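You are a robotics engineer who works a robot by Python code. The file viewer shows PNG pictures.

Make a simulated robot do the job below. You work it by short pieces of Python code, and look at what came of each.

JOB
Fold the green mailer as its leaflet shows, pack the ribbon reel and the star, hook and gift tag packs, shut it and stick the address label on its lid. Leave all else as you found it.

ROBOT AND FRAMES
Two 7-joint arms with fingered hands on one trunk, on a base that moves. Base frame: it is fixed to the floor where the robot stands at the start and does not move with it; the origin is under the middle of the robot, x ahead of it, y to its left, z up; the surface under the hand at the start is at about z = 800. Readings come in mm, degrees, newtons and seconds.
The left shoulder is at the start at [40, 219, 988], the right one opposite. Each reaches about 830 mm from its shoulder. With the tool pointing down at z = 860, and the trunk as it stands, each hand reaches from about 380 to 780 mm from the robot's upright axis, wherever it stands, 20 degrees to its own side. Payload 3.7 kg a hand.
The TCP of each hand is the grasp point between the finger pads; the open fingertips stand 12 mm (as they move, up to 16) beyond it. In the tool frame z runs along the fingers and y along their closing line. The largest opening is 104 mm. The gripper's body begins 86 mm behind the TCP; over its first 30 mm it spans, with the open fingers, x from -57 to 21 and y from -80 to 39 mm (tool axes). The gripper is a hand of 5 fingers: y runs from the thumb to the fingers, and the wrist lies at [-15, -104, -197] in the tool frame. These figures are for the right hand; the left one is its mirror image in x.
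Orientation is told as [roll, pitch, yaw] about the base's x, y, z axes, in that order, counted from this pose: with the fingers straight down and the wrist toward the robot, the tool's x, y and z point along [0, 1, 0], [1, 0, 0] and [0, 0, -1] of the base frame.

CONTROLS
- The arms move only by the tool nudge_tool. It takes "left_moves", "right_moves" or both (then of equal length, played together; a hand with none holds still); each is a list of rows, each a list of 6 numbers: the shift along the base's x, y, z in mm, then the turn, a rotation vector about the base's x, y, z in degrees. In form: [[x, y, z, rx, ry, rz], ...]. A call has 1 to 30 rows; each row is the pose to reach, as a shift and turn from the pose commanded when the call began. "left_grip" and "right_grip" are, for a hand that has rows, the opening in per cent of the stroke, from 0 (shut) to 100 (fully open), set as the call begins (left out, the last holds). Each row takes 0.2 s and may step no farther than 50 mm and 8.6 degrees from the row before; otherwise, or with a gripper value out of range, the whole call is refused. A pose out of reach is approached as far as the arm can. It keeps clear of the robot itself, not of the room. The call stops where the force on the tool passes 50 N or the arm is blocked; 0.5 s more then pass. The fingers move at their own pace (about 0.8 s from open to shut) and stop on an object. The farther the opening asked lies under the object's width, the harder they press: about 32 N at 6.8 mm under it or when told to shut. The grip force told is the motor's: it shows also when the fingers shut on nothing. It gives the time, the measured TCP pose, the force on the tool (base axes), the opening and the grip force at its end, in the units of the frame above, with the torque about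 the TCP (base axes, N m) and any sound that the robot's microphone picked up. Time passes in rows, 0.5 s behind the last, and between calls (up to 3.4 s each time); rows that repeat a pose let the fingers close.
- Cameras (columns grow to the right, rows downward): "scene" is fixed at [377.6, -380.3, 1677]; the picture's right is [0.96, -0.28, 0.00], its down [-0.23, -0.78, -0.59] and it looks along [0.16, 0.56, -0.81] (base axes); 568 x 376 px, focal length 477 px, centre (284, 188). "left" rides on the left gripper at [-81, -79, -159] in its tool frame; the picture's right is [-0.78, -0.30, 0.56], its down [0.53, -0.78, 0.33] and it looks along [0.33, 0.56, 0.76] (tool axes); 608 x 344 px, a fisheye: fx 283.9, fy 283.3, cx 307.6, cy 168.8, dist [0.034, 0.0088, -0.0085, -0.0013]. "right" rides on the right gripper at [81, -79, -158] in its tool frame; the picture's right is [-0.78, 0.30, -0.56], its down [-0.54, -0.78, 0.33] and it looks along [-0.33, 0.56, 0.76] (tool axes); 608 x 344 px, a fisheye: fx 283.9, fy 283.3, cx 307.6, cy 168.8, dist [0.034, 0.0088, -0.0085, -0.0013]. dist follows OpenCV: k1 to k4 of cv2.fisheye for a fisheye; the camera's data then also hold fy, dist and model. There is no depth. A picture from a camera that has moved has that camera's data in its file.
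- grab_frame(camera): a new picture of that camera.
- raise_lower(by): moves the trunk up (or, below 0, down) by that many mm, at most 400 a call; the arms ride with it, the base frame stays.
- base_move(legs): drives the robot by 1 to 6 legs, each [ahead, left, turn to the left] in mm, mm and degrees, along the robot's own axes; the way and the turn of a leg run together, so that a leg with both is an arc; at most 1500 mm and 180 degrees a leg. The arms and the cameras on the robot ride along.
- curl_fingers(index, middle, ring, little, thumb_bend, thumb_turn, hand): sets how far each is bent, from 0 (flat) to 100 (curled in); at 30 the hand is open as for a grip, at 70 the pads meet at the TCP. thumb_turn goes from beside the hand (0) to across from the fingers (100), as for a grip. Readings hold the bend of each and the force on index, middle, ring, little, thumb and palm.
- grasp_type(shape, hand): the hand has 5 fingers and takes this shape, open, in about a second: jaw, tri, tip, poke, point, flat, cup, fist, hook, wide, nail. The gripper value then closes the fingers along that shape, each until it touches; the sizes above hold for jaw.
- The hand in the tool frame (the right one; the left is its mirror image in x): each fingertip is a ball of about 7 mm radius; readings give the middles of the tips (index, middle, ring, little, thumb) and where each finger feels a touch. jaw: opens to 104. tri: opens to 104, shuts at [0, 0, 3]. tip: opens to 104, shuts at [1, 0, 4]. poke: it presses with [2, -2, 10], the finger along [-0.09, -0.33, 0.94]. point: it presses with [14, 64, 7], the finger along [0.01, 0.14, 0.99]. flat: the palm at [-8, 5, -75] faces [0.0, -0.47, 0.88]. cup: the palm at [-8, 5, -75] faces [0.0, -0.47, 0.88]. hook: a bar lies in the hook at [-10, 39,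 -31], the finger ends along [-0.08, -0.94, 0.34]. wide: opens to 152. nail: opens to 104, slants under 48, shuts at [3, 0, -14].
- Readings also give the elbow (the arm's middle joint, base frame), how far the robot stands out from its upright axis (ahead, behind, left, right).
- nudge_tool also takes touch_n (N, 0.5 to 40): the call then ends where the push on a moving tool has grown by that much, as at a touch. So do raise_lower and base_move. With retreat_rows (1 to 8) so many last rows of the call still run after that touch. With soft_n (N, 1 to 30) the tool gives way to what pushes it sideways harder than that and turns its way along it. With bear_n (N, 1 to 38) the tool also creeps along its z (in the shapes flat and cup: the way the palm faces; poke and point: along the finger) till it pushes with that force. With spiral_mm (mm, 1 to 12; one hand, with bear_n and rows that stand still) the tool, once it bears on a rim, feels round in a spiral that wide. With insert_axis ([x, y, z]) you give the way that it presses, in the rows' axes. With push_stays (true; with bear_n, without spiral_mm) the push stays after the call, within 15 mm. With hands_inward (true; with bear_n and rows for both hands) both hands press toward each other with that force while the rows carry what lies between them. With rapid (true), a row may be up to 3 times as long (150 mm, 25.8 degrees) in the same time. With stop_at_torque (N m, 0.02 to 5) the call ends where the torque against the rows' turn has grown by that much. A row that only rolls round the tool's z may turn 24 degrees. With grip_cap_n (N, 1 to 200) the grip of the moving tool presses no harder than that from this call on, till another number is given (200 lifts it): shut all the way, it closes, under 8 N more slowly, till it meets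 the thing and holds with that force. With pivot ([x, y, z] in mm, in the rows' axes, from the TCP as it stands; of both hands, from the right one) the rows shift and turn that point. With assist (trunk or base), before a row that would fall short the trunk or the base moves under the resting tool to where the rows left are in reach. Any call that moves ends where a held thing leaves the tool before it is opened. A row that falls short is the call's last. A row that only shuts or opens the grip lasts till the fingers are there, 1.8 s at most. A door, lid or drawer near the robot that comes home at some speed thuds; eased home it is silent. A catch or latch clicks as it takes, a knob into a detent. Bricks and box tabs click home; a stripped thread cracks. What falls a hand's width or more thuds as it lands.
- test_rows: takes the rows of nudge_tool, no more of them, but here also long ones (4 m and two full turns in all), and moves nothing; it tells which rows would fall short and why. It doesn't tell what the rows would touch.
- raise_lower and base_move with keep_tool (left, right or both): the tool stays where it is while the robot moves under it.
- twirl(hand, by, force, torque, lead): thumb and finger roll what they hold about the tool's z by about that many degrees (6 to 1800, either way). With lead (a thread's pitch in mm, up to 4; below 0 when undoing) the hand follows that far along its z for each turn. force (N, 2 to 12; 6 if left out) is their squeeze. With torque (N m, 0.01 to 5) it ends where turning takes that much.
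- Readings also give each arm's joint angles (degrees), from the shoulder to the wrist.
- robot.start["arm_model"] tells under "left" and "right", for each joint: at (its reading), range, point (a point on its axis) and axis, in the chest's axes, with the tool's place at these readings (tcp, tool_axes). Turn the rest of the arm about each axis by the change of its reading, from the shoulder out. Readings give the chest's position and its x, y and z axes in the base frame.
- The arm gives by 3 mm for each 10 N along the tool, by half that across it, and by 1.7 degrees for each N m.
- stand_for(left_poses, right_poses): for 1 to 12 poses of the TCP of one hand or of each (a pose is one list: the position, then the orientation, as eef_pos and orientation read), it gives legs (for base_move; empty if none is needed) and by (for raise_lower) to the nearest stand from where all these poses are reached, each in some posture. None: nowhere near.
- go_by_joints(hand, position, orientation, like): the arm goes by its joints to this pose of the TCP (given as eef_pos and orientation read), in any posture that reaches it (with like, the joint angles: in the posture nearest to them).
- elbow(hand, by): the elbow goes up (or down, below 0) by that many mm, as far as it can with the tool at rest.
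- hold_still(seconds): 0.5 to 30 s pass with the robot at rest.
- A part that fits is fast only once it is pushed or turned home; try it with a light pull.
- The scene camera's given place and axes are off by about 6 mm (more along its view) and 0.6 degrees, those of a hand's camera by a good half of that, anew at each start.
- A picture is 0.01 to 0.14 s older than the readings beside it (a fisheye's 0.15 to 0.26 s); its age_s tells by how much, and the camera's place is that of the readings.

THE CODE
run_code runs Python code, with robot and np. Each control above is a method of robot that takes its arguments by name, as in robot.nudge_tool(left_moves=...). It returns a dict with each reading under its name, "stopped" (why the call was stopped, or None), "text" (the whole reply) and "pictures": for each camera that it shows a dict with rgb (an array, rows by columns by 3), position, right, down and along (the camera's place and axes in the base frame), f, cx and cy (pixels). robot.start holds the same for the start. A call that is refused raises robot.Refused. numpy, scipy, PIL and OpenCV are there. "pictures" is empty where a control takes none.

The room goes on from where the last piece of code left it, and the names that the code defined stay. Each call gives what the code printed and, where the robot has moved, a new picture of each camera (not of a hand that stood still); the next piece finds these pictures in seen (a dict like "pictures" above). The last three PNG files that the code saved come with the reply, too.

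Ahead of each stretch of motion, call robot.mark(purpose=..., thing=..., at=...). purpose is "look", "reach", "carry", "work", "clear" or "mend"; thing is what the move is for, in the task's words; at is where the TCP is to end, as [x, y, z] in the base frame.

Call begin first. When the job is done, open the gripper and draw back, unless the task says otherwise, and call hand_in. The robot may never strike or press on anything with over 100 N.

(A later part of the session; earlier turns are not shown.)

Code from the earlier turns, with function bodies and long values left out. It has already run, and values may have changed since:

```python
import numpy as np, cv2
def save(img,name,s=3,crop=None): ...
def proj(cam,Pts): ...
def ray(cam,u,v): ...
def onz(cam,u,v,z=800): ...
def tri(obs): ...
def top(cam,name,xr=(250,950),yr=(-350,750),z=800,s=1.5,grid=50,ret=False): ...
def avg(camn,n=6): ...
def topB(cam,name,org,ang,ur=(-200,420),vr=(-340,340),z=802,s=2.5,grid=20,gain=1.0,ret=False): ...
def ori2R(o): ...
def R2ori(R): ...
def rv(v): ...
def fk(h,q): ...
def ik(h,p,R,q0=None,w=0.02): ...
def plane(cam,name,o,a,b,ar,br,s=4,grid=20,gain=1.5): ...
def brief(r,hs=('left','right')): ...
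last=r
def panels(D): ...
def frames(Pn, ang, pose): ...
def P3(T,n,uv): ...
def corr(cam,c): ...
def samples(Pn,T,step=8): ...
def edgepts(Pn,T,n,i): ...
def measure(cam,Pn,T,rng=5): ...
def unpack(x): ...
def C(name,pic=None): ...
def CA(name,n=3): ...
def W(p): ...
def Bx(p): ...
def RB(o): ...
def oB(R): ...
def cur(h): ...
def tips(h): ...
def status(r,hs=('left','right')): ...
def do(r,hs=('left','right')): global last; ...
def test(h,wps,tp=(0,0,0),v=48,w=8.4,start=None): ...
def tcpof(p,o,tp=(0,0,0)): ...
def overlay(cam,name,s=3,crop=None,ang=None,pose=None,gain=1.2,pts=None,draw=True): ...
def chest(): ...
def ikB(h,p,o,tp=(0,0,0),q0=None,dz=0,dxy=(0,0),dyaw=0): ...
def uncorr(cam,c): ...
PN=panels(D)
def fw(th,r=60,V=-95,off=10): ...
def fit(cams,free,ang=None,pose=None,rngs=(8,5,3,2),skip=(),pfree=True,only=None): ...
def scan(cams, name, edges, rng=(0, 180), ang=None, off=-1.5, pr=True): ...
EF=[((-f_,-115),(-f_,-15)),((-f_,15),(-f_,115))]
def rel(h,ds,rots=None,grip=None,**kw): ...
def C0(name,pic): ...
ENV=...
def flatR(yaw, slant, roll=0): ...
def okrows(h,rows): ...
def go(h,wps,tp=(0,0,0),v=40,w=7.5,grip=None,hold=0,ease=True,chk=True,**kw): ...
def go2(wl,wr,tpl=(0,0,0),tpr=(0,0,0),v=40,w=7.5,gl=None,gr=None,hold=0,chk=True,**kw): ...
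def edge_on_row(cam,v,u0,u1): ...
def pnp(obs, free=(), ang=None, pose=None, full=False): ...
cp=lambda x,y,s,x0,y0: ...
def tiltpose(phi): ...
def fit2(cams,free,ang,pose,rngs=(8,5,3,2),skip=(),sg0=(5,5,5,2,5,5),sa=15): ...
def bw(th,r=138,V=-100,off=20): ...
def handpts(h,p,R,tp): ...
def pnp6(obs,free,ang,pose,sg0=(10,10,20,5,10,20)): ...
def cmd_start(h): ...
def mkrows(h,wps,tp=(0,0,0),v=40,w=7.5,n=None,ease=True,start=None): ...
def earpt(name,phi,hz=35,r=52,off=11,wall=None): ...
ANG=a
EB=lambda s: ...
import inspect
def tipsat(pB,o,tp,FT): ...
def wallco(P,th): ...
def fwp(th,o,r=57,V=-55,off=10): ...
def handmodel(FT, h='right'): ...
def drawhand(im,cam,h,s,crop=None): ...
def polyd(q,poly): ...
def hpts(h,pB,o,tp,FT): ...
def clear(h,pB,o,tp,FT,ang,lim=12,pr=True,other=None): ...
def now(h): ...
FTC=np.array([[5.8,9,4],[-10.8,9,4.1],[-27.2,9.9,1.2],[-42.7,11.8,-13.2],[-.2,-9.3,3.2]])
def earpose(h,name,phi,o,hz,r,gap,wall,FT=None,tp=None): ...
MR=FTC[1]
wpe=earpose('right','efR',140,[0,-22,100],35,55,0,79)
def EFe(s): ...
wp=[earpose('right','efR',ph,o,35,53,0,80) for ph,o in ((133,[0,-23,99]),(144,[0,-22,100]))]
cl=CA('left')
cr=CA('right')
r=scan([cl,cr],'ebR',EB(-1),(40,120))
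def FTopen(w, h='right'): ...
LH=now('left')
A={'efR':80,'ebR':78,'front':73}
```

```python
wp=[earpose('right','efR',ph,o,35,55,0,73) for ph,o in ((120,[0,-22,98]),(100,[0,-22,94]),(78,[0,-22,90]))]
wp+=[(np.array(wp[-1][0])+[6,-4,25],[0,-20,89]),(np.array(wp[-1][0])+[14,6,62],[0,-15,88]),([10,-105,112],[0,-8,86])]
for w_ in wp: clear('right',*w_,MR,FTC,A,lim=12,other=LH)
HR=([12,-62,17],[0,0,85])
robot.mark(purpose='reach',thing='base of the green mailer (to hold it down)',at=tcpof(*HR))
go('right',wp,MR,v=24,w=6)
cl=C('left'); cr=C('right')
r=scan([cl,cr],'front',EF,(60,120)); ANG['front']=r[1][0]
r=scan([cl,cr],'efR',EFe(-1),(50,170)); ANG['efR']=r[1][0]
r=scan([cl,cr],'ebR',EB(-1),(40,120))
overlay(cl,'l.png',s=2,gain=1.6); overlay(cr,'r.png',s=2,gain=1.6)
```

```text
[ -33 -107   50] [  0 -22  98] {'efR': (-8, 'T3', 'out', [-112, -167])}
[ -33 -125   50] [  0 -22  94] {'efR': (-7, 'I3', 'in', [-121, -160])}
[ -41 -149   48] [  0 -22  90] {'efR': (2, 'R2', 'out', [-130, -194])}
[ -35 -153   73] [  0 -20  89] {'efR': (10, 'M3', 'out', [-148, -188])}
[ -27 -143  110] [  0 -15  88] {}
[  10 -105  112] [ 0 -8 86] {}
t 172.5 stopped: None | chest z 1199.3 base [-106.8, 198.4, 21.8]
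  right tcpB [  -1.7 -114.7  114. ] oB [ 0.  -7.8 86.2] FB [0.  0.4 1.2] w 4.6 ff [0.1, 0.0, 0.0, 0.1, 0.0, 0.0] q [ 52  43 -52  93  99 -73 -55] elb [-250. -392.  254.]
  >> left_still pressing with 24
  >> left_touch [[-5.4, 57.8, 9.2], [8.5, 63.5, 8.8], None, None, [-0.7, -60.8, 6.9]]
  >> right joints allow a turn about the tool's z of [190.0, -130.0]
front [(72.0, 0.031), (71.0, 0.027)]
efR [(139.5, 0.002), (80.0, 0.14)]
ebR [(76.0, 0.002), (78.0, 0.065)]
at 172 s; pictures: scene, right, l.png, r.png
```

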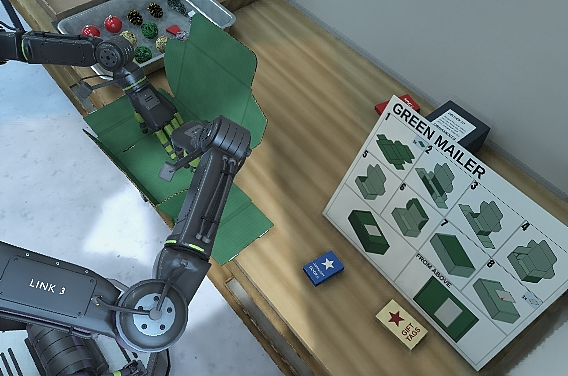

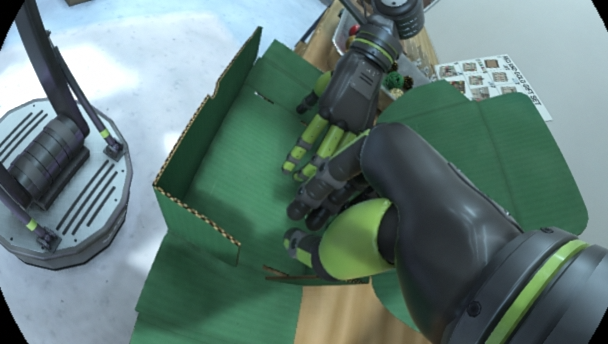

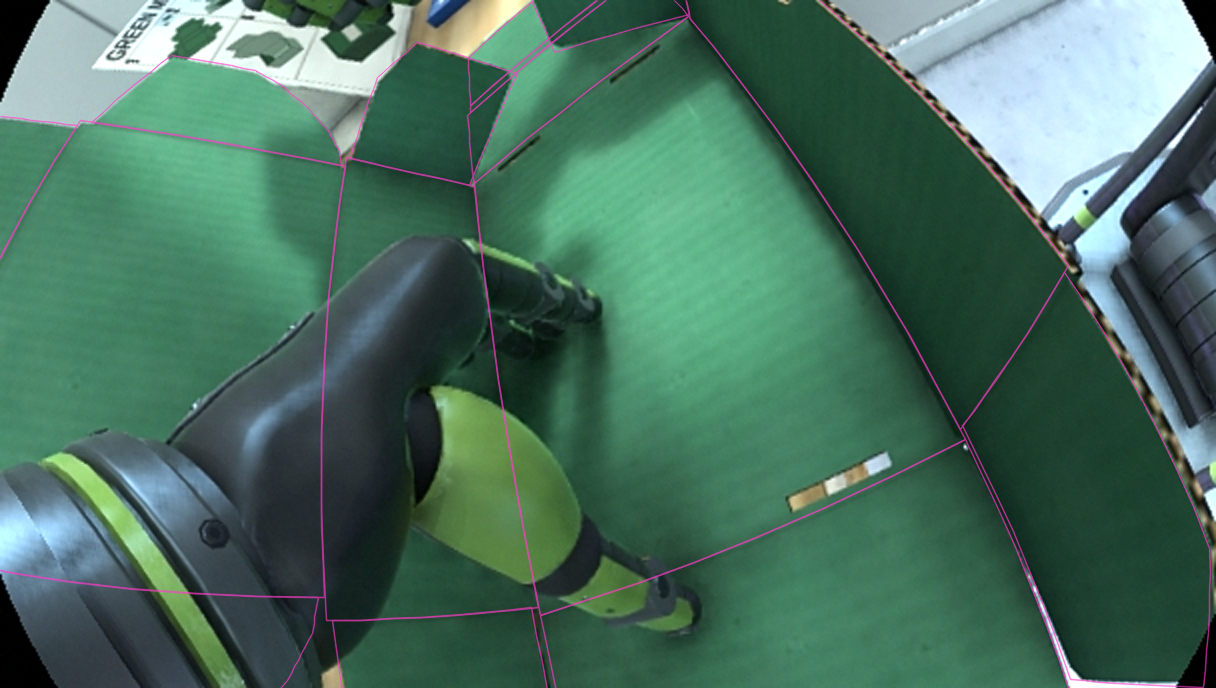

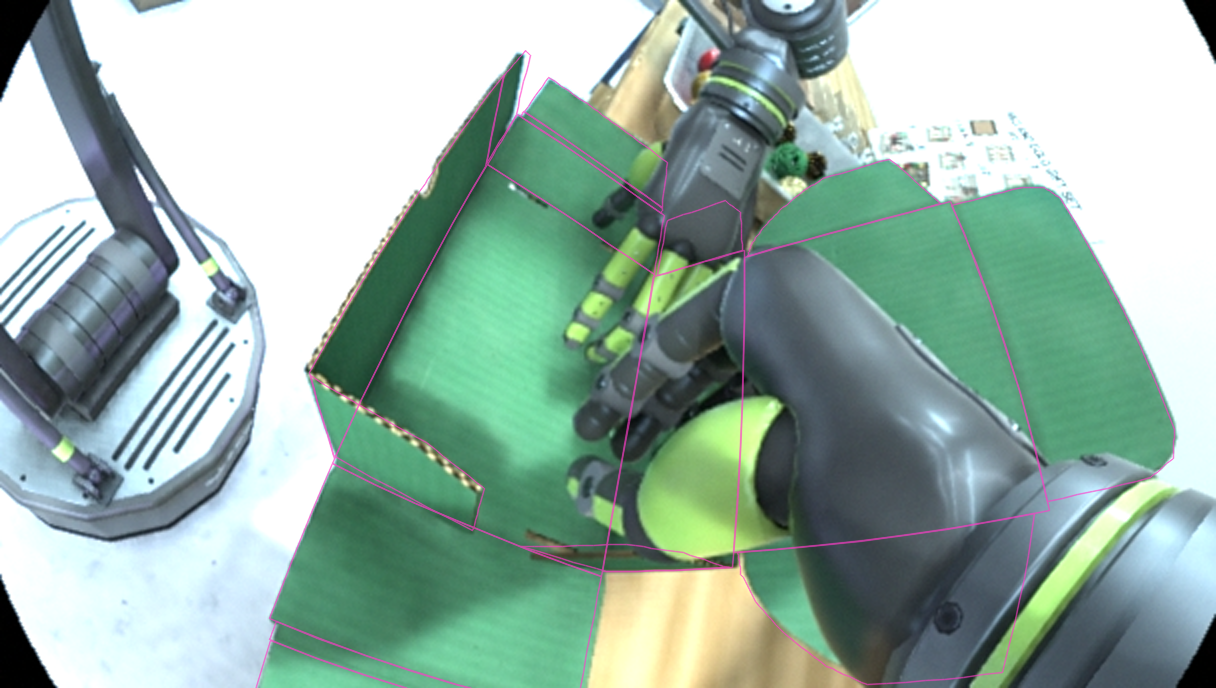

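```python
go('right',[([12,-70,85],[0,-2,85]),HR],v=30,w=6,grip=28)
rel('right',[[0,0,0]]*6,bear_n=22,push_stays=True)
print(tips('right').round())
print(Bx(ENV['tray']).round())
ANG.update(efR=80,ebR=78,front=72)
def trayd(h,pB,o,tp,FT):
    P,r,nm=hpts(h,pB,o,tp,FT); d=np.linalg.norm(np.c_[np.maximum(0,np.maximum(10-P[:,0],P[:,0]-421)),np.maximum(0,280-P[:,1]),np.maximum(0,P[:,2]-58)],axis=1)-r; i=np.argmin(d); return round(float(d[i])),nm[i]
FTL=FTC*[-1,1,1]; IL=FTL[0]; ML=FTL[1]
RH=now('right')
for pit in (-44,-36,-28):
  for phi,y,r_ in ((0,-92,57),(15,-90,57),(45,-85,57)):
    pB,o=earpose('left','ebL',phi,[0,pit,y],36,r_,0,67,tp=IL); print(phi,end=' '); clear('left',pB,o,IL,FTL,{'ebL':phi},other=RH); print('    ',trayd('left',pB,o,IL,FTL),ikB('left',pB,o,IL))
```

```text
t 174.2 stopped: None | chest z 1198.3 base [-106.8, 198.4, 21.8]
  right tcpB [ 12.9 -62.6  17.3] oB [-0.1 -0.1 84.7] FB [0.3 1.  0.3] w 41.7 ff [0.1, 0.1, 0.0, 0.0, 0.1, 0.0] q [ 50  32 -62  84  85 -65 -52] elb [-221. -338.  225.]
  >> left_still pressing with 24
  >> left_touch [[-5.5, 58.3, 9.2], [7.9, 63.4, 8.8], None, None, [-0.5, -61.0, 6.3]]
  >> right joints allow a turn about the tool's z of [140.0, -130.0]
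t 175.9 stopped: None | chest z 1198.0 base [-106.8, 198.4, 21.8]
  right tcpB [ 13.4 -59.3  11.5] oB [-0.5  0.1 84.8] FB [-1.9 -2.  22.2] w 41.9 ff [5.0, 2.6, 0.0, 0.0, 15.2, 0.0] q [ 50  31 -62  83  84 -65 -53] elb [-219. -333.  221.]
  >> left_mean force [-0.22, 0.3, 23.47]
  >> left_still pressing with 24
  >> left_touch [[-5.9, 58.0, 8.9], [7.9, 65.0, 8.7], None, None, [-0.1, -60.6, 6.9]]
  >> right_mean force [-0.81, -1.71, 15.79]
  >> right_still pressing with 22
  >> right_touch [[9.5, 29.2, 12.3], [-6.9, 26.7, 12.0], None, None, [4.5, -34.6, 11.3]]
  >> right joints allow a turn about the tool's z of [150.0, -130.0]
[[ 10. -32.   8.]
 [ 27. -33.   7.]
 [ 44. -33.  12.]
 [ 59. -33.  24.]
 [  9. -89.   8.]]
[[ 20. 284.  55.]
 [427. 265.  55.]]
0 [115 175  23] [  0 -44 -92] {'ebL': (0, 'I2', 'out', [143, 183]), 'table': (7, 'T3')}
     (-8, 'wrist') q [  56   18  -27    8  112  -94 -118] err 13.2 elbow [-125.  332.  242.] wrist [125. 392. 100.]
15 [ 98 178  31] [  0 -44 -90] {'ebL': (0, 'I2', 'out', [143, 186])}
     (-1, 'wrist') q [  51   20  -26   17  114  -94 -113] err 0.2 elbow [-142.  349.  223.] wrist [118. 400.  97.]
45 [ 65 169  44] [  0 -44 -85] {'ebL': (0, 'I2', 'out', [139, 188])}
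     (13, 'wrist') q [ 31  29 -21  56 118 -80 -96] err 0.0 elbow [-221.  402.  166.] wrist [ 67. 392. 110.]
0 [116 175  23] [  0 -36 -92] {'ebL': (0, 'I2', 'out', [148, 179]), 'table': (8, 'T3')}
     (10, 'wrist') q [  59   17  -30    8  108  -92 -116] err 3.7 elbow [-118.  328.  253.] wrist [139. 383. 122.]
15 [100 179  30] [  0 -36 -90] {'ebL': (0, 'I2', 'out', [144, 181])}
     (13, 'T1') q [  47   25  -29   34  112  -87 -103] err 0.0 elbow [-161.  372.  209.] wrist [120. 389. 126.]
45 [ 67 171  44] [  0 -36 -85] {'ebL': (0, 'I2', 'out', [140, 185])}
     (28, 'T1') q [ 33  32 -26  62 114 -75 -90] err 0.0 elbow [-220.  417.  177.] wrist [ 69. 382. 140.]
0 [118 175  22] [  0 -28 -92] {'ebL': (0, 'I2', 'out', [152, 174]), 'table': (10, 'T3')}
     (24, 'T1') q [  54   21  -35   26  106  -87 -104] err 0.1 elbow [-134.  350.  235.] wrist [145. 368. 147.]
15 [102 180  29] [  0 -28 -90] {'ebL': (0, 'I2', 'out', [148, 178])}
     (24, 'T1') q [ 47  27 -34  43 108 -82 -96] err 0.0 elbow [-164.  385.  212.] wrist [123. 374. 153.]
45 [ 69 174  43] [  0 -28 -85] {'ebL': (0, 'I2', 'out', [144, 184])}
     (37, 'T1') q [ 35  36 -32  67 109 -72 -83] err 0.0 elbow [-214.  429.  191.] wrist [ 73. 369. 167.]
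at 176 s; pictures: scene, right
```

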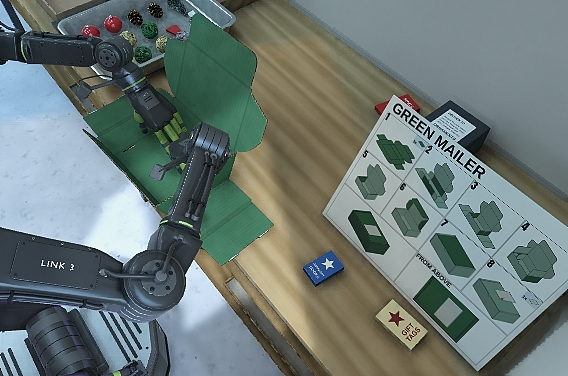

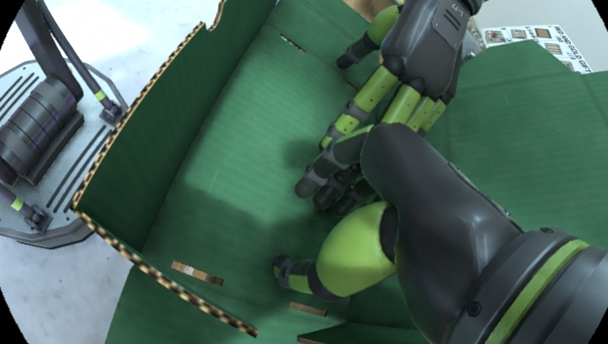

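```python
def chkpath(h,wps,tp,FT,ang,n=4,other=None,start=True,lim=10):
    if start:
        p_,R=cur(h); wps=[(Bx(p_+R@np.array(tp,float)),oB(R))]+list(wps)
    for (p0,o0),(p1,o1) in zip(wps[:-1],wps[1:]):
        worst={}
        for t in np.linspace(0,1,n+1)[1:]:
            pB=np.array(p0)*(1-t)+np.array(p1)*t; o=np.array(o0)*(1-t)+np.array(o1)*t
            c=clear(h,pB,o,tp,FT,ang,lim=lim,pr=False,other=other); td=trayd(h,pB,o,tp,FT)
            if td[0]<30: c['tray']=td
            for k,v in c.items():
                if k not in worst or v[0]<worst[k][0]: worst[k]=v
        print(np.round(p1).astype(int),np.round(o1).astype(int),worst)
wpA=[([30,90,45],[0,-6,-85]),([55,170,60],[0,-20,-85]),([92,212,55],[0,-28,-85]),([126,208,48],[0,-28,-86]),([128,182,30],[0,-28,-86])]
chkpath('left',wpA,IL,FTL,{},other=RH,lim=14)
for w_ in wpA: print(ikB('left',*w_,IL))
wpB=[earpose('left','ebL',phi,o,36,r_,0,w_,tp=IL) for phi,o,r_,w_ in ((15,[0,-28,-85],57,67),(45,[0,-28,-80],56,68),(75,[0,-28,-68],55,69),(100,[0,-26,-55],55,69),(122,[0,-24,-40],55,68),(142,[0,-22,-26],55,66))]
for w_,phi in zip(wpB,(15,45,75,100,122,142)): clear('left',*w_,IL,FTL,{'ebL':phi},other=RH); print('   ',trayd('left',*w_,IL,FTL),ikB('left',*w_,IL))
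```

```text
[30 90 45] [  0  -6 -85] {'base': (7, 'T3', 'in', [25, 91]), 'back': (14, 'L3', 'in', [104, 74]), 'table': (10, 'T3')}
[ 55 170  60] [  0 -20 -85] {'back': (13, 'L3', 'in', [141, 114]), 'ebL': (5, 'L3', 'in', [153, 156]), 'wL': (12, 'L2', 'in', [171, 153])}
[ 92 212  55] [  0 -28 -85] {'ebL': (1, 'R3', 'in', [142, 183]), 'tray': (15, 'T1')}
[126 208  48] [  0 -28 -86] {'ebL': (12, 'I3', 'out', [141, 210]), 'tray': (12, 'T1')}
[128 182  30] [  0 -28 -86] {'tray': (14, 'T1'), 'ebL': (11, 'I2', 'out', [152, 180])}
q [ 47  36 -55  88  85 -62 -46] err 0.0 elbow [-179.  421.  221.] wrist [ 39. 225. 233.]
q [ 38  41 -38  78 105 -67 -71] err 0.0 elbow [-214.  451.  211.] wrist [ 60. 347. 210.]
q [ 41  36 -31  57 111 -78 -88] err 0.0 elbow [-196.  428.  208.] wrist [ 96. 408. 179.]
q [ 50  28 -32  38 108 -83 -96] err 0.0 elbow [-155.  390.  228.] wrist [133. 404. 173.]
q [ 50  25 -33  35 107 -81 -97] err 0.0 elbow [-150.  372.  223.] wrist [135. 378. 155.]
[101 179  29] [  0 -28 -85] {'ebL': (0, 'I2', 'out', [148, 178])}
    (24, 'T1') q [ 42  30 -32  52 109 -76 -90] err 0.0 elbow [-183.  401.  200.] wrist [105. 375. 154.]
[ 69 173  42] [  0 -28 -80] {'ebL': (-1, 'I2', 'out', [144, 183])}
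    (37, 'T1') q [ 32  37 -31  72 108 -65 -79] err 0.0 elbow [-229.  438.  186.] wrist [ 56. 368. 167.]
[ 45 147  51] [  0 -28 -68] {'ebL': (-1, 'I2', 'out', [139, 185])}
    (57, 'wrist') q [ 23  44 -33  93 100 -45 -61] err 0.0 elbow [-270.  469.  185.] wrist [ -9. 336. 176.]
[ 38 122  54] [  0 -26 -55] {'ebL': (1, 'I2', 'out', [131, 181])}
    (78, 'wrist') q [ 21  46 -40 105  70 -31 -24] err 0.0 elbow [-279.  479.  189.] wrist [-54. 290. 185.]
[43 98 53] [  0 -24 -40] {'ebL': (0, 'I2', 'out', [133, 180])}
    (108, 'wrist') q [  9  25 -22 112  34 -48  -6] err 0.0 elbow [-322.  388.  111.] wrist [-86. 233. 191.]
[54 81 50] [  0 -22 -26] {'ebL': (-1, 'I3', 'out', [115, 172])}
    (137, 'wrist') q [  6  10 -21 113   9 -56   5] err 0.0 elbow [-337.  313.   87.] wrist [-99. 178. 194.]
at 176 s; pictures: none, as the robot has not moved
```

```python
wpA=[([35,170,64],[0,-19,-85]),([62,210,61],[0,-27,-85]),([123,210,55],[0,-28,-86]),([128,183,31],[0,-28,-86])]
chkpath('left',[([25,90,45],[0,-6,-85])]+wpA,IL,FTL,{},other=RH,lim=14)
robot.mark(purpose='reach',thing='left back ear of the green mailer',at=tcpof(*wpA[-1],IL))
go('left',[([18,92,48],[0,-4,-85])],v=30,ease=False)
go('left',wpA[:2],IL,v=32,grip=3)
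cl=C('left'); cr=C('right'); cs=C('scene')
overlay(cl,'l.png',s=2,gain=1.3,pts=ENV['tray']); overlay(cr,'r.png',s=2,gain=1.3,pts=ENV['tray']);overlay(cs,'s.png',s=4,crop=(20,0,300,280),pts=ENV['tray'])
```

```text
[25 90 45] [  0  -6 -85] {'base': (7, 'T3', 'in', [24, 91]), 'table': (10, 'T3')}
[ 35 170  64] [  0 -19 -85] {}
[ 62 210  61] [  0 -27 -85] {'tray': (22, 'T1')}
[123 210  55] [  0 -28 -86] {'tray': (16, 'T1'), 'ebL': (13, 'I3', 'out', [142, 210])}
[128 183  31] [  0 -28 -86] {'tray': (16, 'T1'), 'ebL': (11, 'I2', 'out', [152, 181])}
t 177.6 stopped: None | chest z 1199.1 base [-106.8, 198.4, 21.8]
  left tcpB [15.5 95.1 40.4] oB [ -1.   -2.  -85.5] FB [0.  0.1 0.8] w 105.4 ff [0.1, 0.0, 0.0, 0.1, 0.0, 0.0] q [ 47  36 -57  93  81 -64 -40] elb [-175.  423.  218.]
  >> right_still pressing with 22
  >> right_touch [[10.4, 28.5, 11.2], [-7.2, 25.0, 10.9], None, None, [5.7, -34.1, 11.0]]
  >> left joints allow a turn about the tool's z of [140.0, -120.0]
t 179.3 stopped: None | chest z 1198.0 base [-106.8, 198.4, 21.8]
  left tcpB [ 68.5 221.6  63. ] oB [  0.  -27.5 -84.8] FB [0.  0.  0.2] w 11.4 ff [0.1, 0.0, 0.1, 0.0, 0.0, 0.0] q [ 36  44 -36  71 116 -71 -83] elb [-222.  467.  214.]
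  >> right_still pressing with 22
  >> right_touch [[10.4, 27.6, 11.3], [-6.2, 24.7, 10.8], None, None, [6.1, -33.4, 11.0]]
  >> left joints allow a turn about the tool's z of [100.0, -50.0]
at 179 s; pictures: scene, left, l.png, r.png, s.png
```

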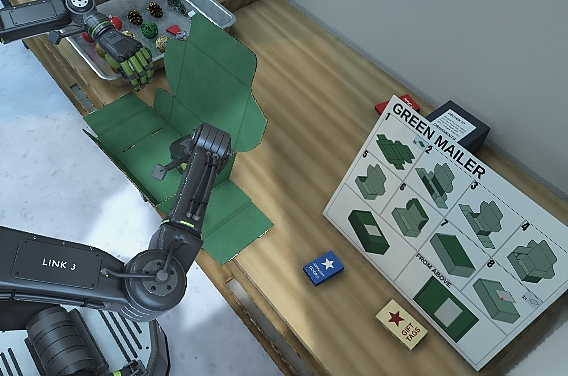

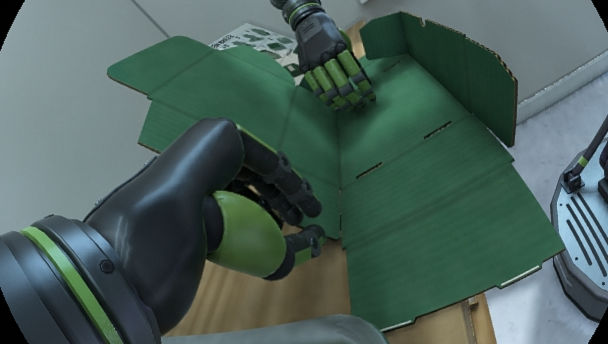

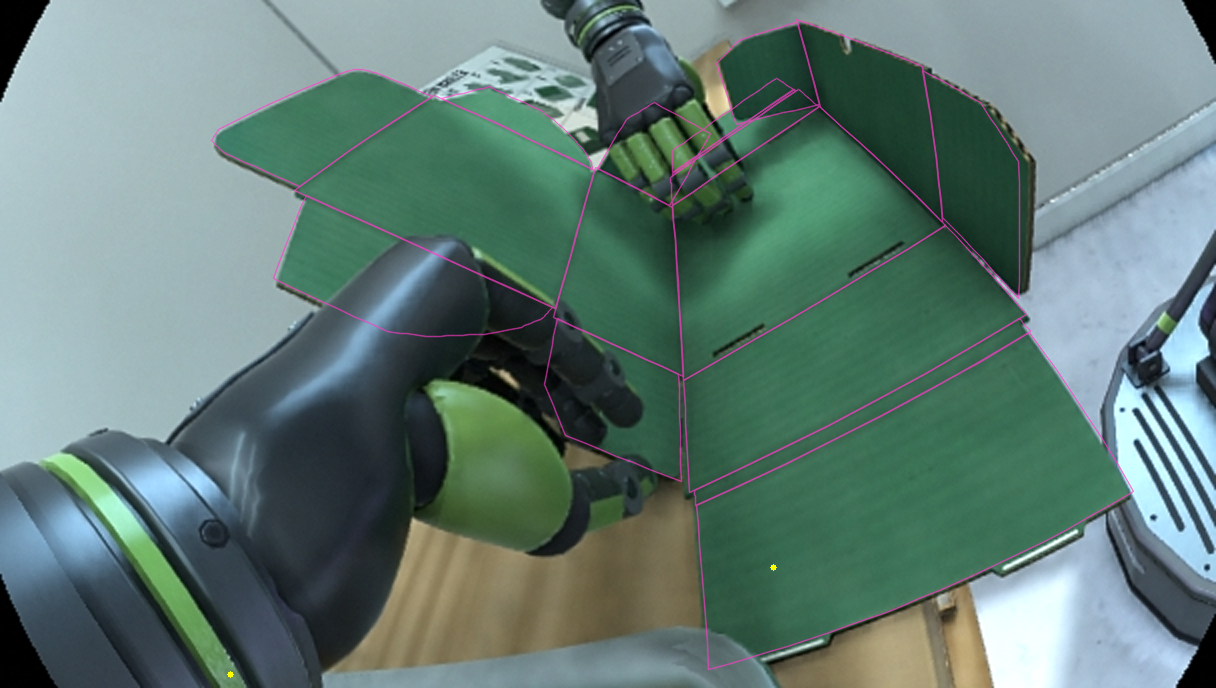

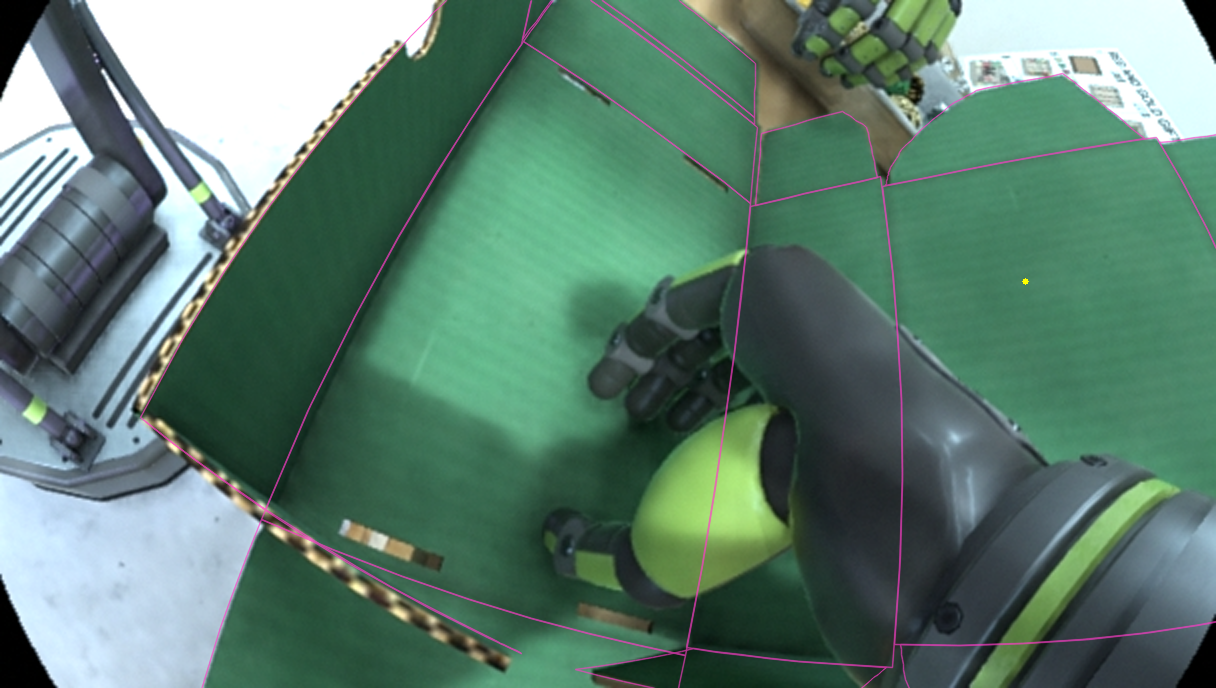

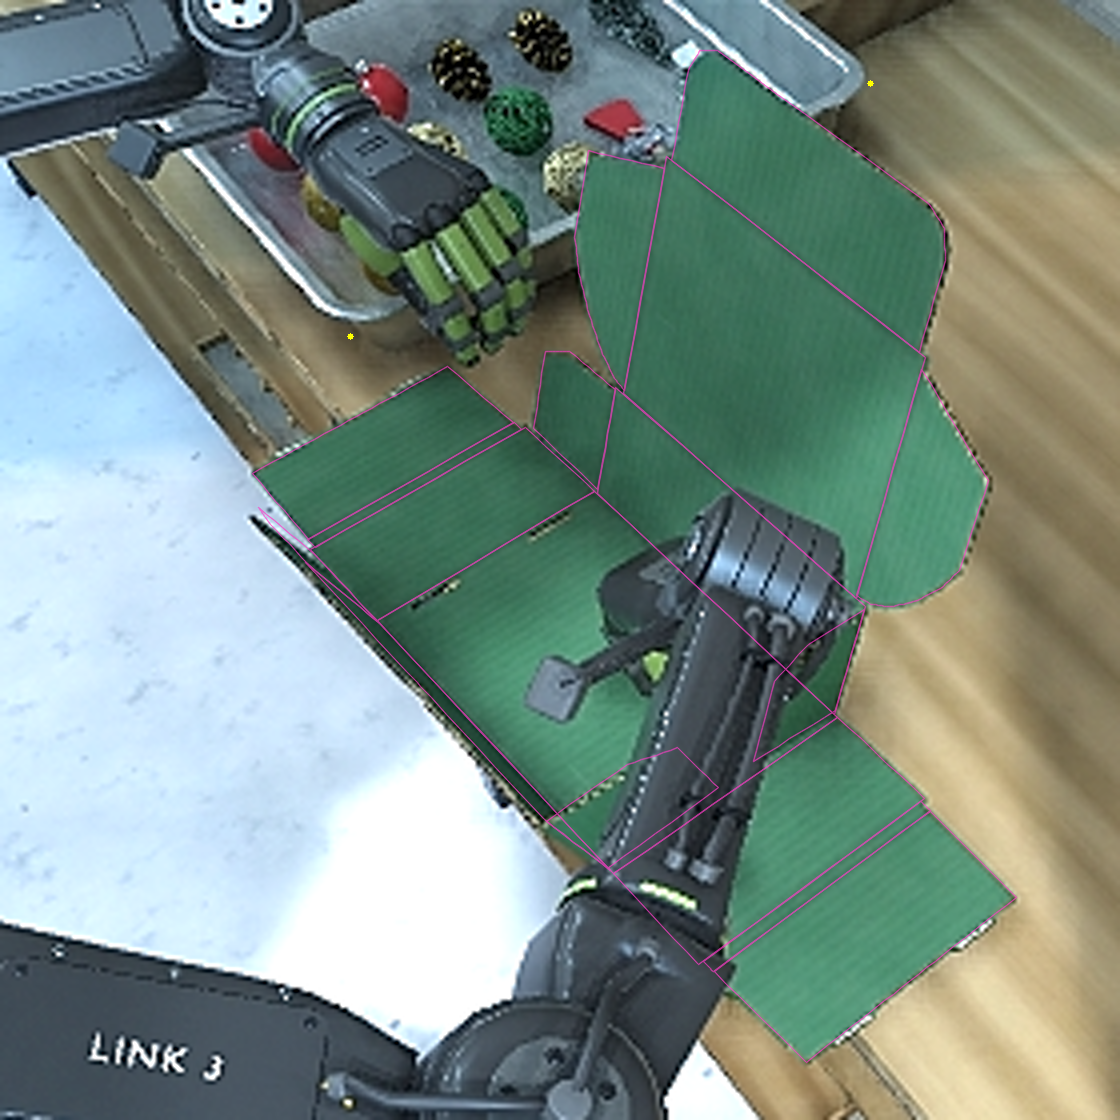

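```python
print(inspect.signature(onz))
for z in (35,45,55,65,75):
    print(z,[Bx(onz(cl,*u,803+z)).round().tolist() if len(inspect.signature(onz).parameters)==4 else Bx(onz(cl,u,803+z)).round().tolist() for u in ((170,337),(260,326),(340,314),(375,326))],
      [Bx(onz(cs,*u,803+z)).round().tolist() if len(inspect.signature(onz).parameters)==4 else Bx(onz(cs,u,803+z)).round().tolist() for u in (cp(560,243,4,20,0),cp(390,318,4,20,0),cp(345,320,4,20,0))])
```

```text
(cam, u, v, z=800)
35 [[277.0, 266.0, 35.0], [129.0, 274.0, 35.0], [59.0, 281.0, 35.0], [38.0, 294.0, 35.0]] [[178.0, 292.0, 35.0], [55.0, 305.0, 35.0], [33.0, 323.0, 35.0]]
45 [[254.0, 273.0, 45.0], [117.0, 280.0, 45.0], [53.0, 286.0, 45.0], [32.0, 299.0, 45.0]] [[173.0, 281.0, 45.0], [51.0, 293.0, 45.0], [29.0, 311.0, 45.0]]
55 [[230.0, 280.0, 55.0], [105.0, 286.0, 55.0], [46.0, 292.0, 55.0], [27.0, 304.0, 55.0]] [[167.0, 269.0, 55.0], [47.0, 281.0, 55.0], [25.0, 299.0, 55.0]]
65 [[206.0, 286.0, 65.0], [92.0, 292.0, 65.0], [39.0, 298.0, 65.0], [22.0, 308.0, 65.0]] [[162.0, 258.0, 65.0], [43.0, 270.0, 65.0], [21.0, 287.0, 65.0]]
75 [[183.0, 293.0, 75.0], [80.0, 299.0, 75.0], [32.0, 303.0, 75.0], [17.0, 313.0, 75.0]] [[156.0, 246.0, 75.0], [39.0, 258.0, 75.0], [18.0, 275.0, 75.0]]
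at 179 s; pictures: none, as the robot has not moved
```

```python
go('left',wpA[2:],IL,v=25)
robot.mark(purpose='work',thing='left back ear of the green mailer',at=tcpof(*wpB[-1],IL))
go('left',wpB[:-1],IL,v=16,w=5)
cl=C('left'); cr=C('right'); cs=C('scene')
a,p=fit([cl,cr,cs],['back','wL','lid'],ang={**ANG,'ebL':122},skip=('ebR','ebL','efR','efL','front')); ANG.update(back=a['back'],wL=a['wL'])
r=scan([cl,cr,cs],'ebL',EB(1),(60,170))
overlay(cl,'l.png',s=2,gain=1.5,ang={**ANG,'ebL':122}); overlay(cr,'r.png',s=2,gain=1.5,ang={**ANG,'ebL':122})
```

```text
t 181.0 stopped: None | chest z 1198.4 base [-106.8, 198.4, 21.8]
  left tcpB [132.5 192.5  28. ] oB [ -0.2 -27.6 -85.8] FB [-0.2  0.8  0. ] w 2.7 ff [0.0, 0.0, 0.0, 0.1, 0.0, 0.1] q [ 50  28 -40  40 113 -77 -96] elb [-154.  388.  222.]
  >> right_still pressing with 22
  >> right_touch [[9.7, 27.2, 11.2], None, None, None, [5.3, -33.3, 11.1]]
  >> left joints allow a turn about the tool's z of [10.0, -50.0]
t 183.6 stopped: stopped in row 11 (right hand): the held thing left the tool; the commanded pose is now the measured one | chest z 1198.8 base [-106.7, 198.3, 21.8]
  left tcpB [ 36.8 131.9  54.5] oB [ -0.4 -26.1 -54.7] FB [0.3 0.4 0.4] w 3.3 ff [0.6, 0.0, 0.0, 0.0, 0.1, 0.1] q [ 25  49 -46 107  68 -27 -18] elb [-269.  488.  205.]
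  >> left_touch [[-10.8, 24.8, -8.0], None, None, None, None]
  >> right_still pressing with 22
  >> right_touch [[10.1, 27.4, 11.0], [-6.7, 25.9, 11.2], None, None, [4.7, -33.3, 10.6]]
  >> left joints allow a turn about the tool's z of [190.0, -100.0]
  >> stopped in row 11 (right hand) the held thing left the tool; the commanded pose is now the measured one
n [23, 16, 107] med 0.2 [323.7 354.3 803.   24.7] {'front': 72.0, 'back': 85.3, 'wR': 5.9, 'lid': -1.1, 'ebR': 78.0, 'ebL': 122.0, 'efR': 80.0, 'wL': 0.0}
ebL [(95.5, 0.086), (110.0, 0.05), (106.5, 0.046)]
at 184 s; pictures: scene, left, l.png, r.png
```

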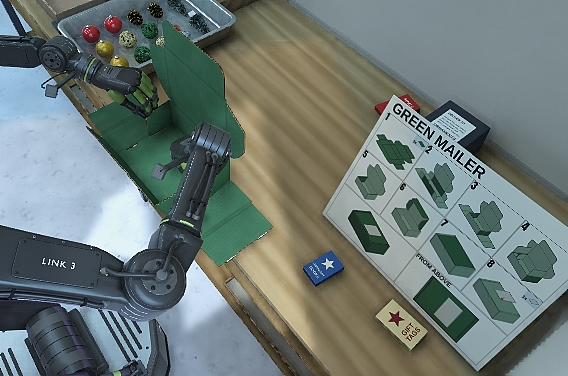

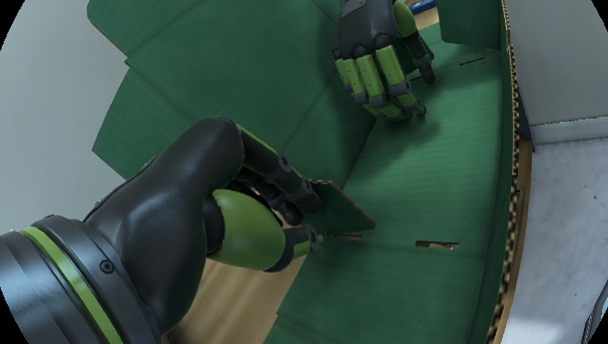

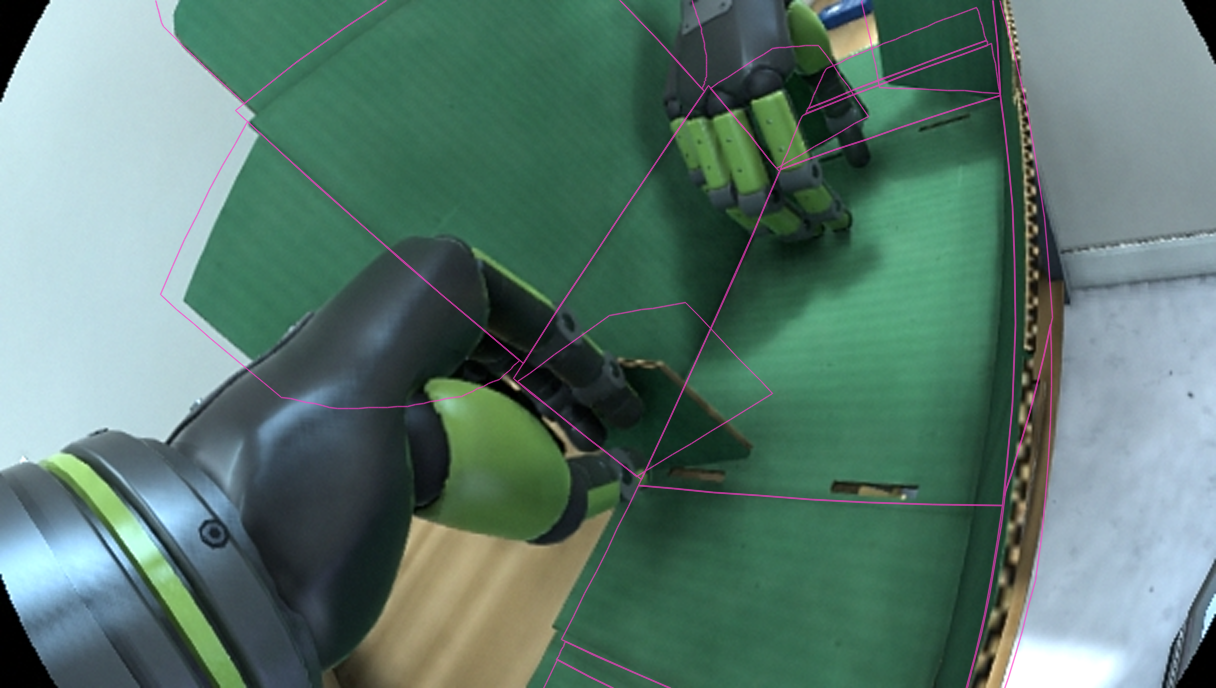

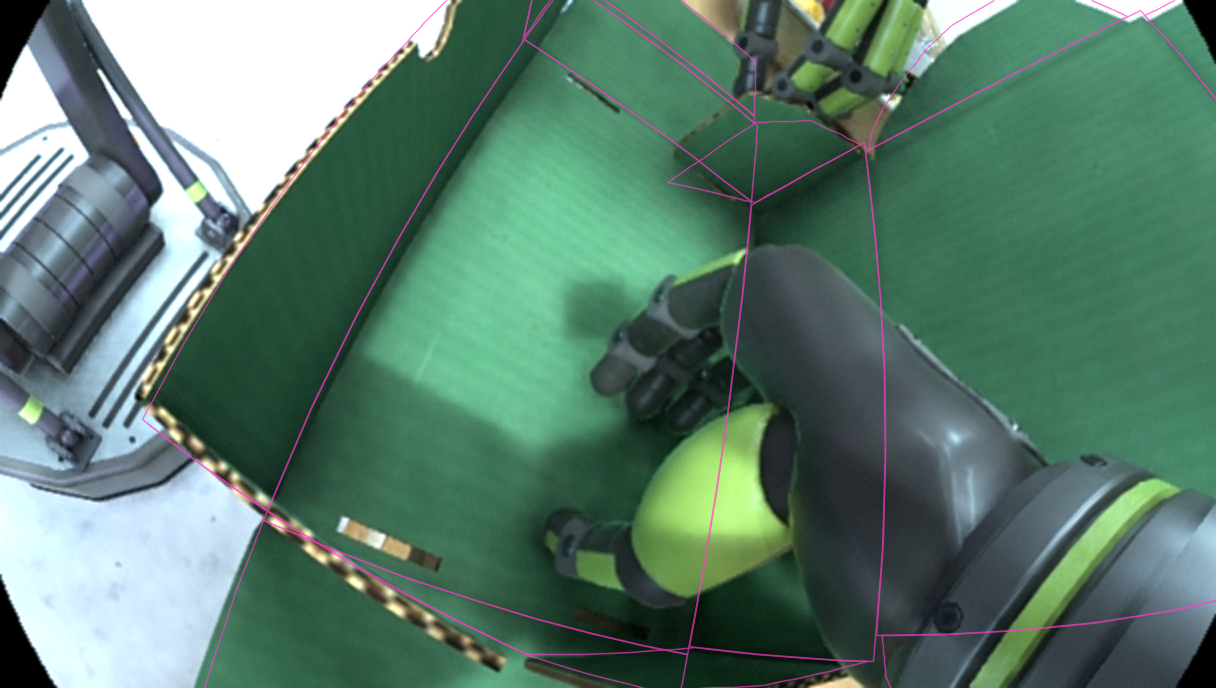

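```python
cl=CA('left'); cr=CA('right'); cs=CA('scene')
a,p=fit([cl,cr,cs],['back','wL','front'],ang={**ANG,'ebL':100},pose=p,skip=('ebR','ebL','efR'),rngs=(5,3,2)); BOX=p.copy(); ANG.update(back=a['back'],wL=a['wL'],front=a['front'])
r=scan([cl,cr,cs],'ebL',EB(1),(60,170)); scan([cl,cr],'front',EF,(60,120))
RH=now('right'); print(tips('right').round(),tips('left').round())
wpB=[earpose('left','ebL',phi,o,36,r_,0,w_,tp=IL) for phi,o,r_,w_ in ((120,[0,-24,-42],53,80),(135,[0,-22,-32],53,74),(146,[0,-22,-25],53,68))]
for w_,phi,wl in zip(wpB,(120,135,146),(80,74,68)): clear('left',*w_,IL,FTL,{'ebL':phi,'back':wl},other=RH); print('   ',ikB('left',*w_,IL))
test('left',wpB,IL)
```

```text
n [28, 27, 108] med 0.22 [323.7 354.3 803.   24.7] {'front': 71.1, 'back': 84.8, 'wR': 5.9, 'lid': -0.2, 'ebR': 78.0, 'ebL': 100.0, 'efR': 80.0, 'wL': 0.0}
ebL [(98.0, 0.099), (100.0, 0.05), (94.0, 0.035)]
front [(70.0, 0.059), (71.0, 0.054)]
[[  9. -30.   8.]
 [ 26. -30.   7.]
 [ 43. -30.  11.]
 [ 58. -29.  23.]
 [ 10. -88.   7.]] [[ 29. 122.  56.]
 [ 42. 134.  55.]
 [ 55. 144.  59.]
 [ 65. 155.  70.]
 [ 23. 141.  47.]]
[ 32 103  45] [  0 -24 -42] {'ebL': (0, 'I2', 'out', [134, 173])}
    q [ 15  36 -34 111  38 -39   1] err 0.0 elbow [-314.  432.  148.] wrist [-92. 243. 182.]
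[44 89 47] [  0 -22 -32] {'ebL': (0, 'I2', 'out', [134, 174])}
    q [ 13  26 -31 112  20 -50  12] err 0.0 elbow [-319.  382.  118.] wrist [-99. 202. 191.]
[56 79 48] [  0 -22 -25] {'ebL': (0, 'I3', 'out', [114, 171])}
    q [ 12  19 -29 111   9 -54  16] err 0.0 elbow [-321.  344.  103.] wrist [-99. 175. 192.]
every row is in reach
left fingertips at the last pose, as now bent (base frame): [[342.0, 449.0, 852.0], [341.0, 466.0, 851.0], [340.0, 482.0, 856.0], [338.0, 497.0, 867.0], [322.0, 455.0, 845.0]]
at 184 s; pictures: scene
```

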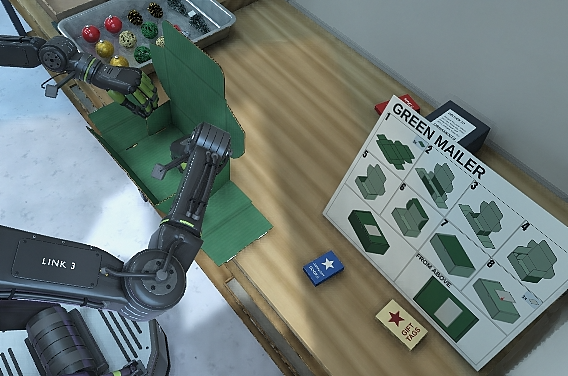

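```python
robot.mark(purpose='work',thing='left back ear of the green mailer',at=tcpof(*wpB[-1],IL))
go('left',wpB,IL,v=9,w=4,touch_n=4)
cl=CA('left'); cr=CA('right'); cs=CA('scene')
a,p=fit([cl,cr,cs],['back'],ang={**ANG,'ebL':140,'back':72},skip=('ebR','ebL','efR','front'),rngs=(12,8,5,3,2)); ANG.update(back=a['back'])
r=scan([cl,cr,cs],'ebL',EB(1),(60,170))
overlay(cl,'l.png',s=2,gain=1.5,ang={**ANG,'ebL':r[0][0]}); overlay(cr,'r.png',s=2,gain=1.5,ang={**ANG,'ebL':r[0][0]})
```

```text
t 186.5 stopped: None | chest z 1199.2 base [-106.8, 198.4, 21.8]
  left tcpB [47.6 87.5 49.4] oB [  0.1 -22.  -25.3] FB [-0.1  0.7  0.2] w 3.0 ff [0.6, 0.1, 0.0, 0.0, 0.1, 0.1] q [ 13  21 -32 112   8 -54  19] elb [-316.  354.  109.]
  >> left_touch [[-10.5, 13.0, 10.1], None, None, None, None]
  >> right_still pressing with 22
  >> right_touch [[10.8, 29.3, 11.4], None, None, None, [2.8, -32.1, 12.5]]
  >> left joints allow a turn about the tool's z of [260.0, -50.0]
n [38, 41, 106] med 0.5 [323.3 356.5 803.   24.7] {'front': 71.1, 'back': 62.0, 'wR': 5.9, 'lid': -0.2, 'ebR': 78.0, 'ebL': 140.0, 'efR': 80.0, 'wL': 0.0}
ebL [(139.5, 0.094), (141.5, 0.067), (137.0, 0.078)]
at 186 s; pictures: scene, left, l.png, r.png
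```

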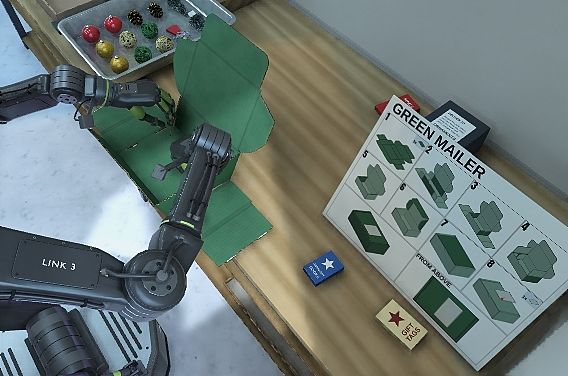

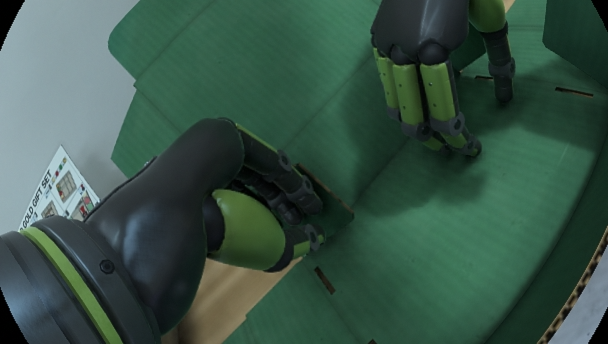

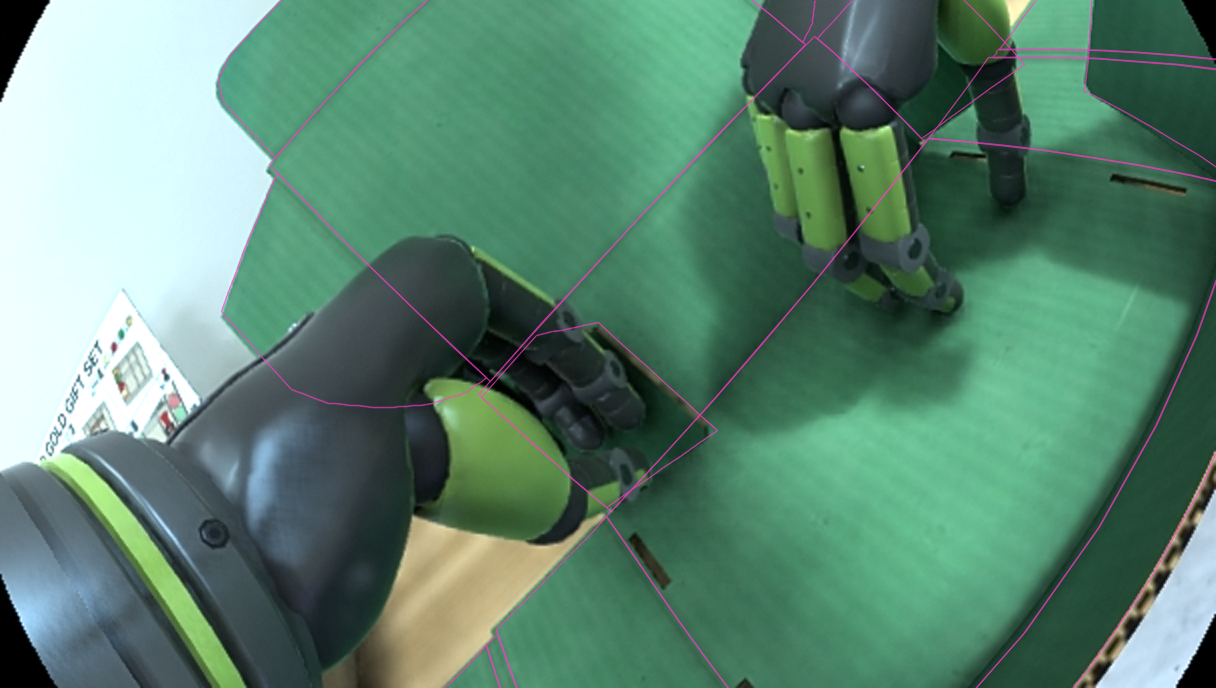

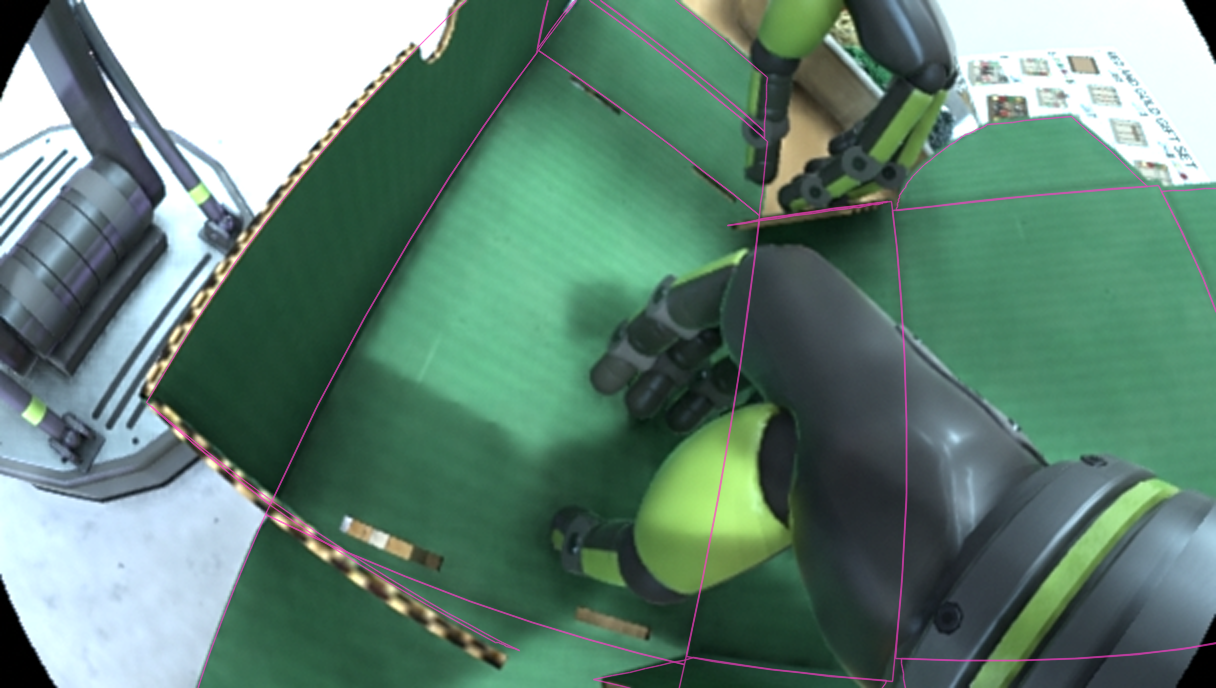

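```python
do(robot.hold_still(seconds=4),('left',))
BOX=np.array([323.5,355.2,803,24.7])
wp=[earpose('left','ebL',ph,o,38,55,0,63,tp=IL) for ph,o in ((120,[0,-22,-38]),(100,[0,-22,-52]),(78,[0,-20,-66]))]
wp+=[(np.array(wp[-1][0])+[-2,4,28],[0,-13,-74]),([46,141,110],[0,-4,-80])]
for w_,ph in zip(wp,(120,100,80,80,80)): clear('left',*w_,IL,FTL,{'ebL':ph,'back':63},other=RH,lim=20)
robot.mark(purpose='reach',thing='top edge of the left back ear (to stand the back wall up)',at=tcpof(*wp[-1],IL))
go('left',wp,IL,v=22,w=7)
cl=CA('left'); cr=CA('right'); cs=CA('scene')
a,p=fit([cl,cr,cs],['back','wL'],ang={**ANG,'ebL':80,'back':63},skip=('ebR','ebL','efR','front'),rngs=(8,5,3,2)); ANG.update(back=a['back'],wL=a['wL'])
r=scan([cl,cr,cs],'ebL',EB(1),(50,170))
overlay(cl,'l.png',s=2,gain=1.5,ang={**ANG,'ebL':r[0][0]}); overlay(cr,'r.png',s=2,gain=1.5,ang={**ANG,'ebL':r[0][0]})
```

```text
t 190.5 stopped: None | chest z 1199.2 base [-106.8, 198.4, 21.8]
  left tcpB [47.9 87.9 49.4] oB [  0.3 -22.1 -25.3] FB [-0.2  0.3 -0.5] w 4.9 ff [0.4, 0.1, 0.0, 0.0, 0.1, 0.0] q [ 13  21 -32 112   8 -54  19] elb [-314.  358.  106.]
  >> left_mean force [-0.58, 0.28, 0.06]
  >> left_touch [[-11.2, 15.7, 5.2], None, None, None, None]
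  >> right_mean force [-0.11, -2.19, 22.08]
  >> right_still pressing with 22
  >> right_touch [[10.2, 29.6, 11.9], None, None, None, [3.6, -31.9, 12.6]]
[ 48 100  58] [  0 -22 -38] {'ebL': (0, 'I2', 'out', [135, 180])}
[ 45 122  60] [  0 -22 -52] {'ebL': (0, 'I2', 'out', [135, 180])}
[ 51 149  56] [  0 -20 -66] {'ebL': (3, 'I2', 'out', [142, 183])}
[ 49 153  84] [  0 -13 -74] {'ebL': (11, 'I3', 'out', [149, 190])}
[ 46 141 110] [  0  -4 -80] {'ebL': (19, 'I3', 'out', [161, 199])}
t 193.7 stopped: None | chest z 1198.7 base [-106.8, 198.4, 21.8]
  left tcpB [ 50.1 152.1 112.3] oB [ -0.4  -4.  -79.7] FB [-0.2  0.7  0.5] w 3.4 ff [0.0, 0.1, 0.0, 0.0, 0.1, 0.0] q [ 54  42 -52  90  90 -69 -42] elb [-187.  446.  258.]
  >> right_still pressing with 22
  >> right_touch [[10.0, 29.4, 11.5], None, None, None, [4.4, -33.2, 11.9]]
  >> left joints allow a turn about the tool's z of [140.0, -120.0]
n [73, 45, 123] med 0.2 [323.4 354.2 803.   24.6] {'front': 71.1, 'back': 61.8, 'wR': 5.9, 'lid': -0.2, 'ebR': 78.0, 'ebL': 80.0, 'efR': 80.0, 'wL': -0.1}
ebL [(82.0, 0.122), (82.5, 0.011), (80.5, 0.033)]
at 194 s; pictures: scene, left, l.png, r.png
```

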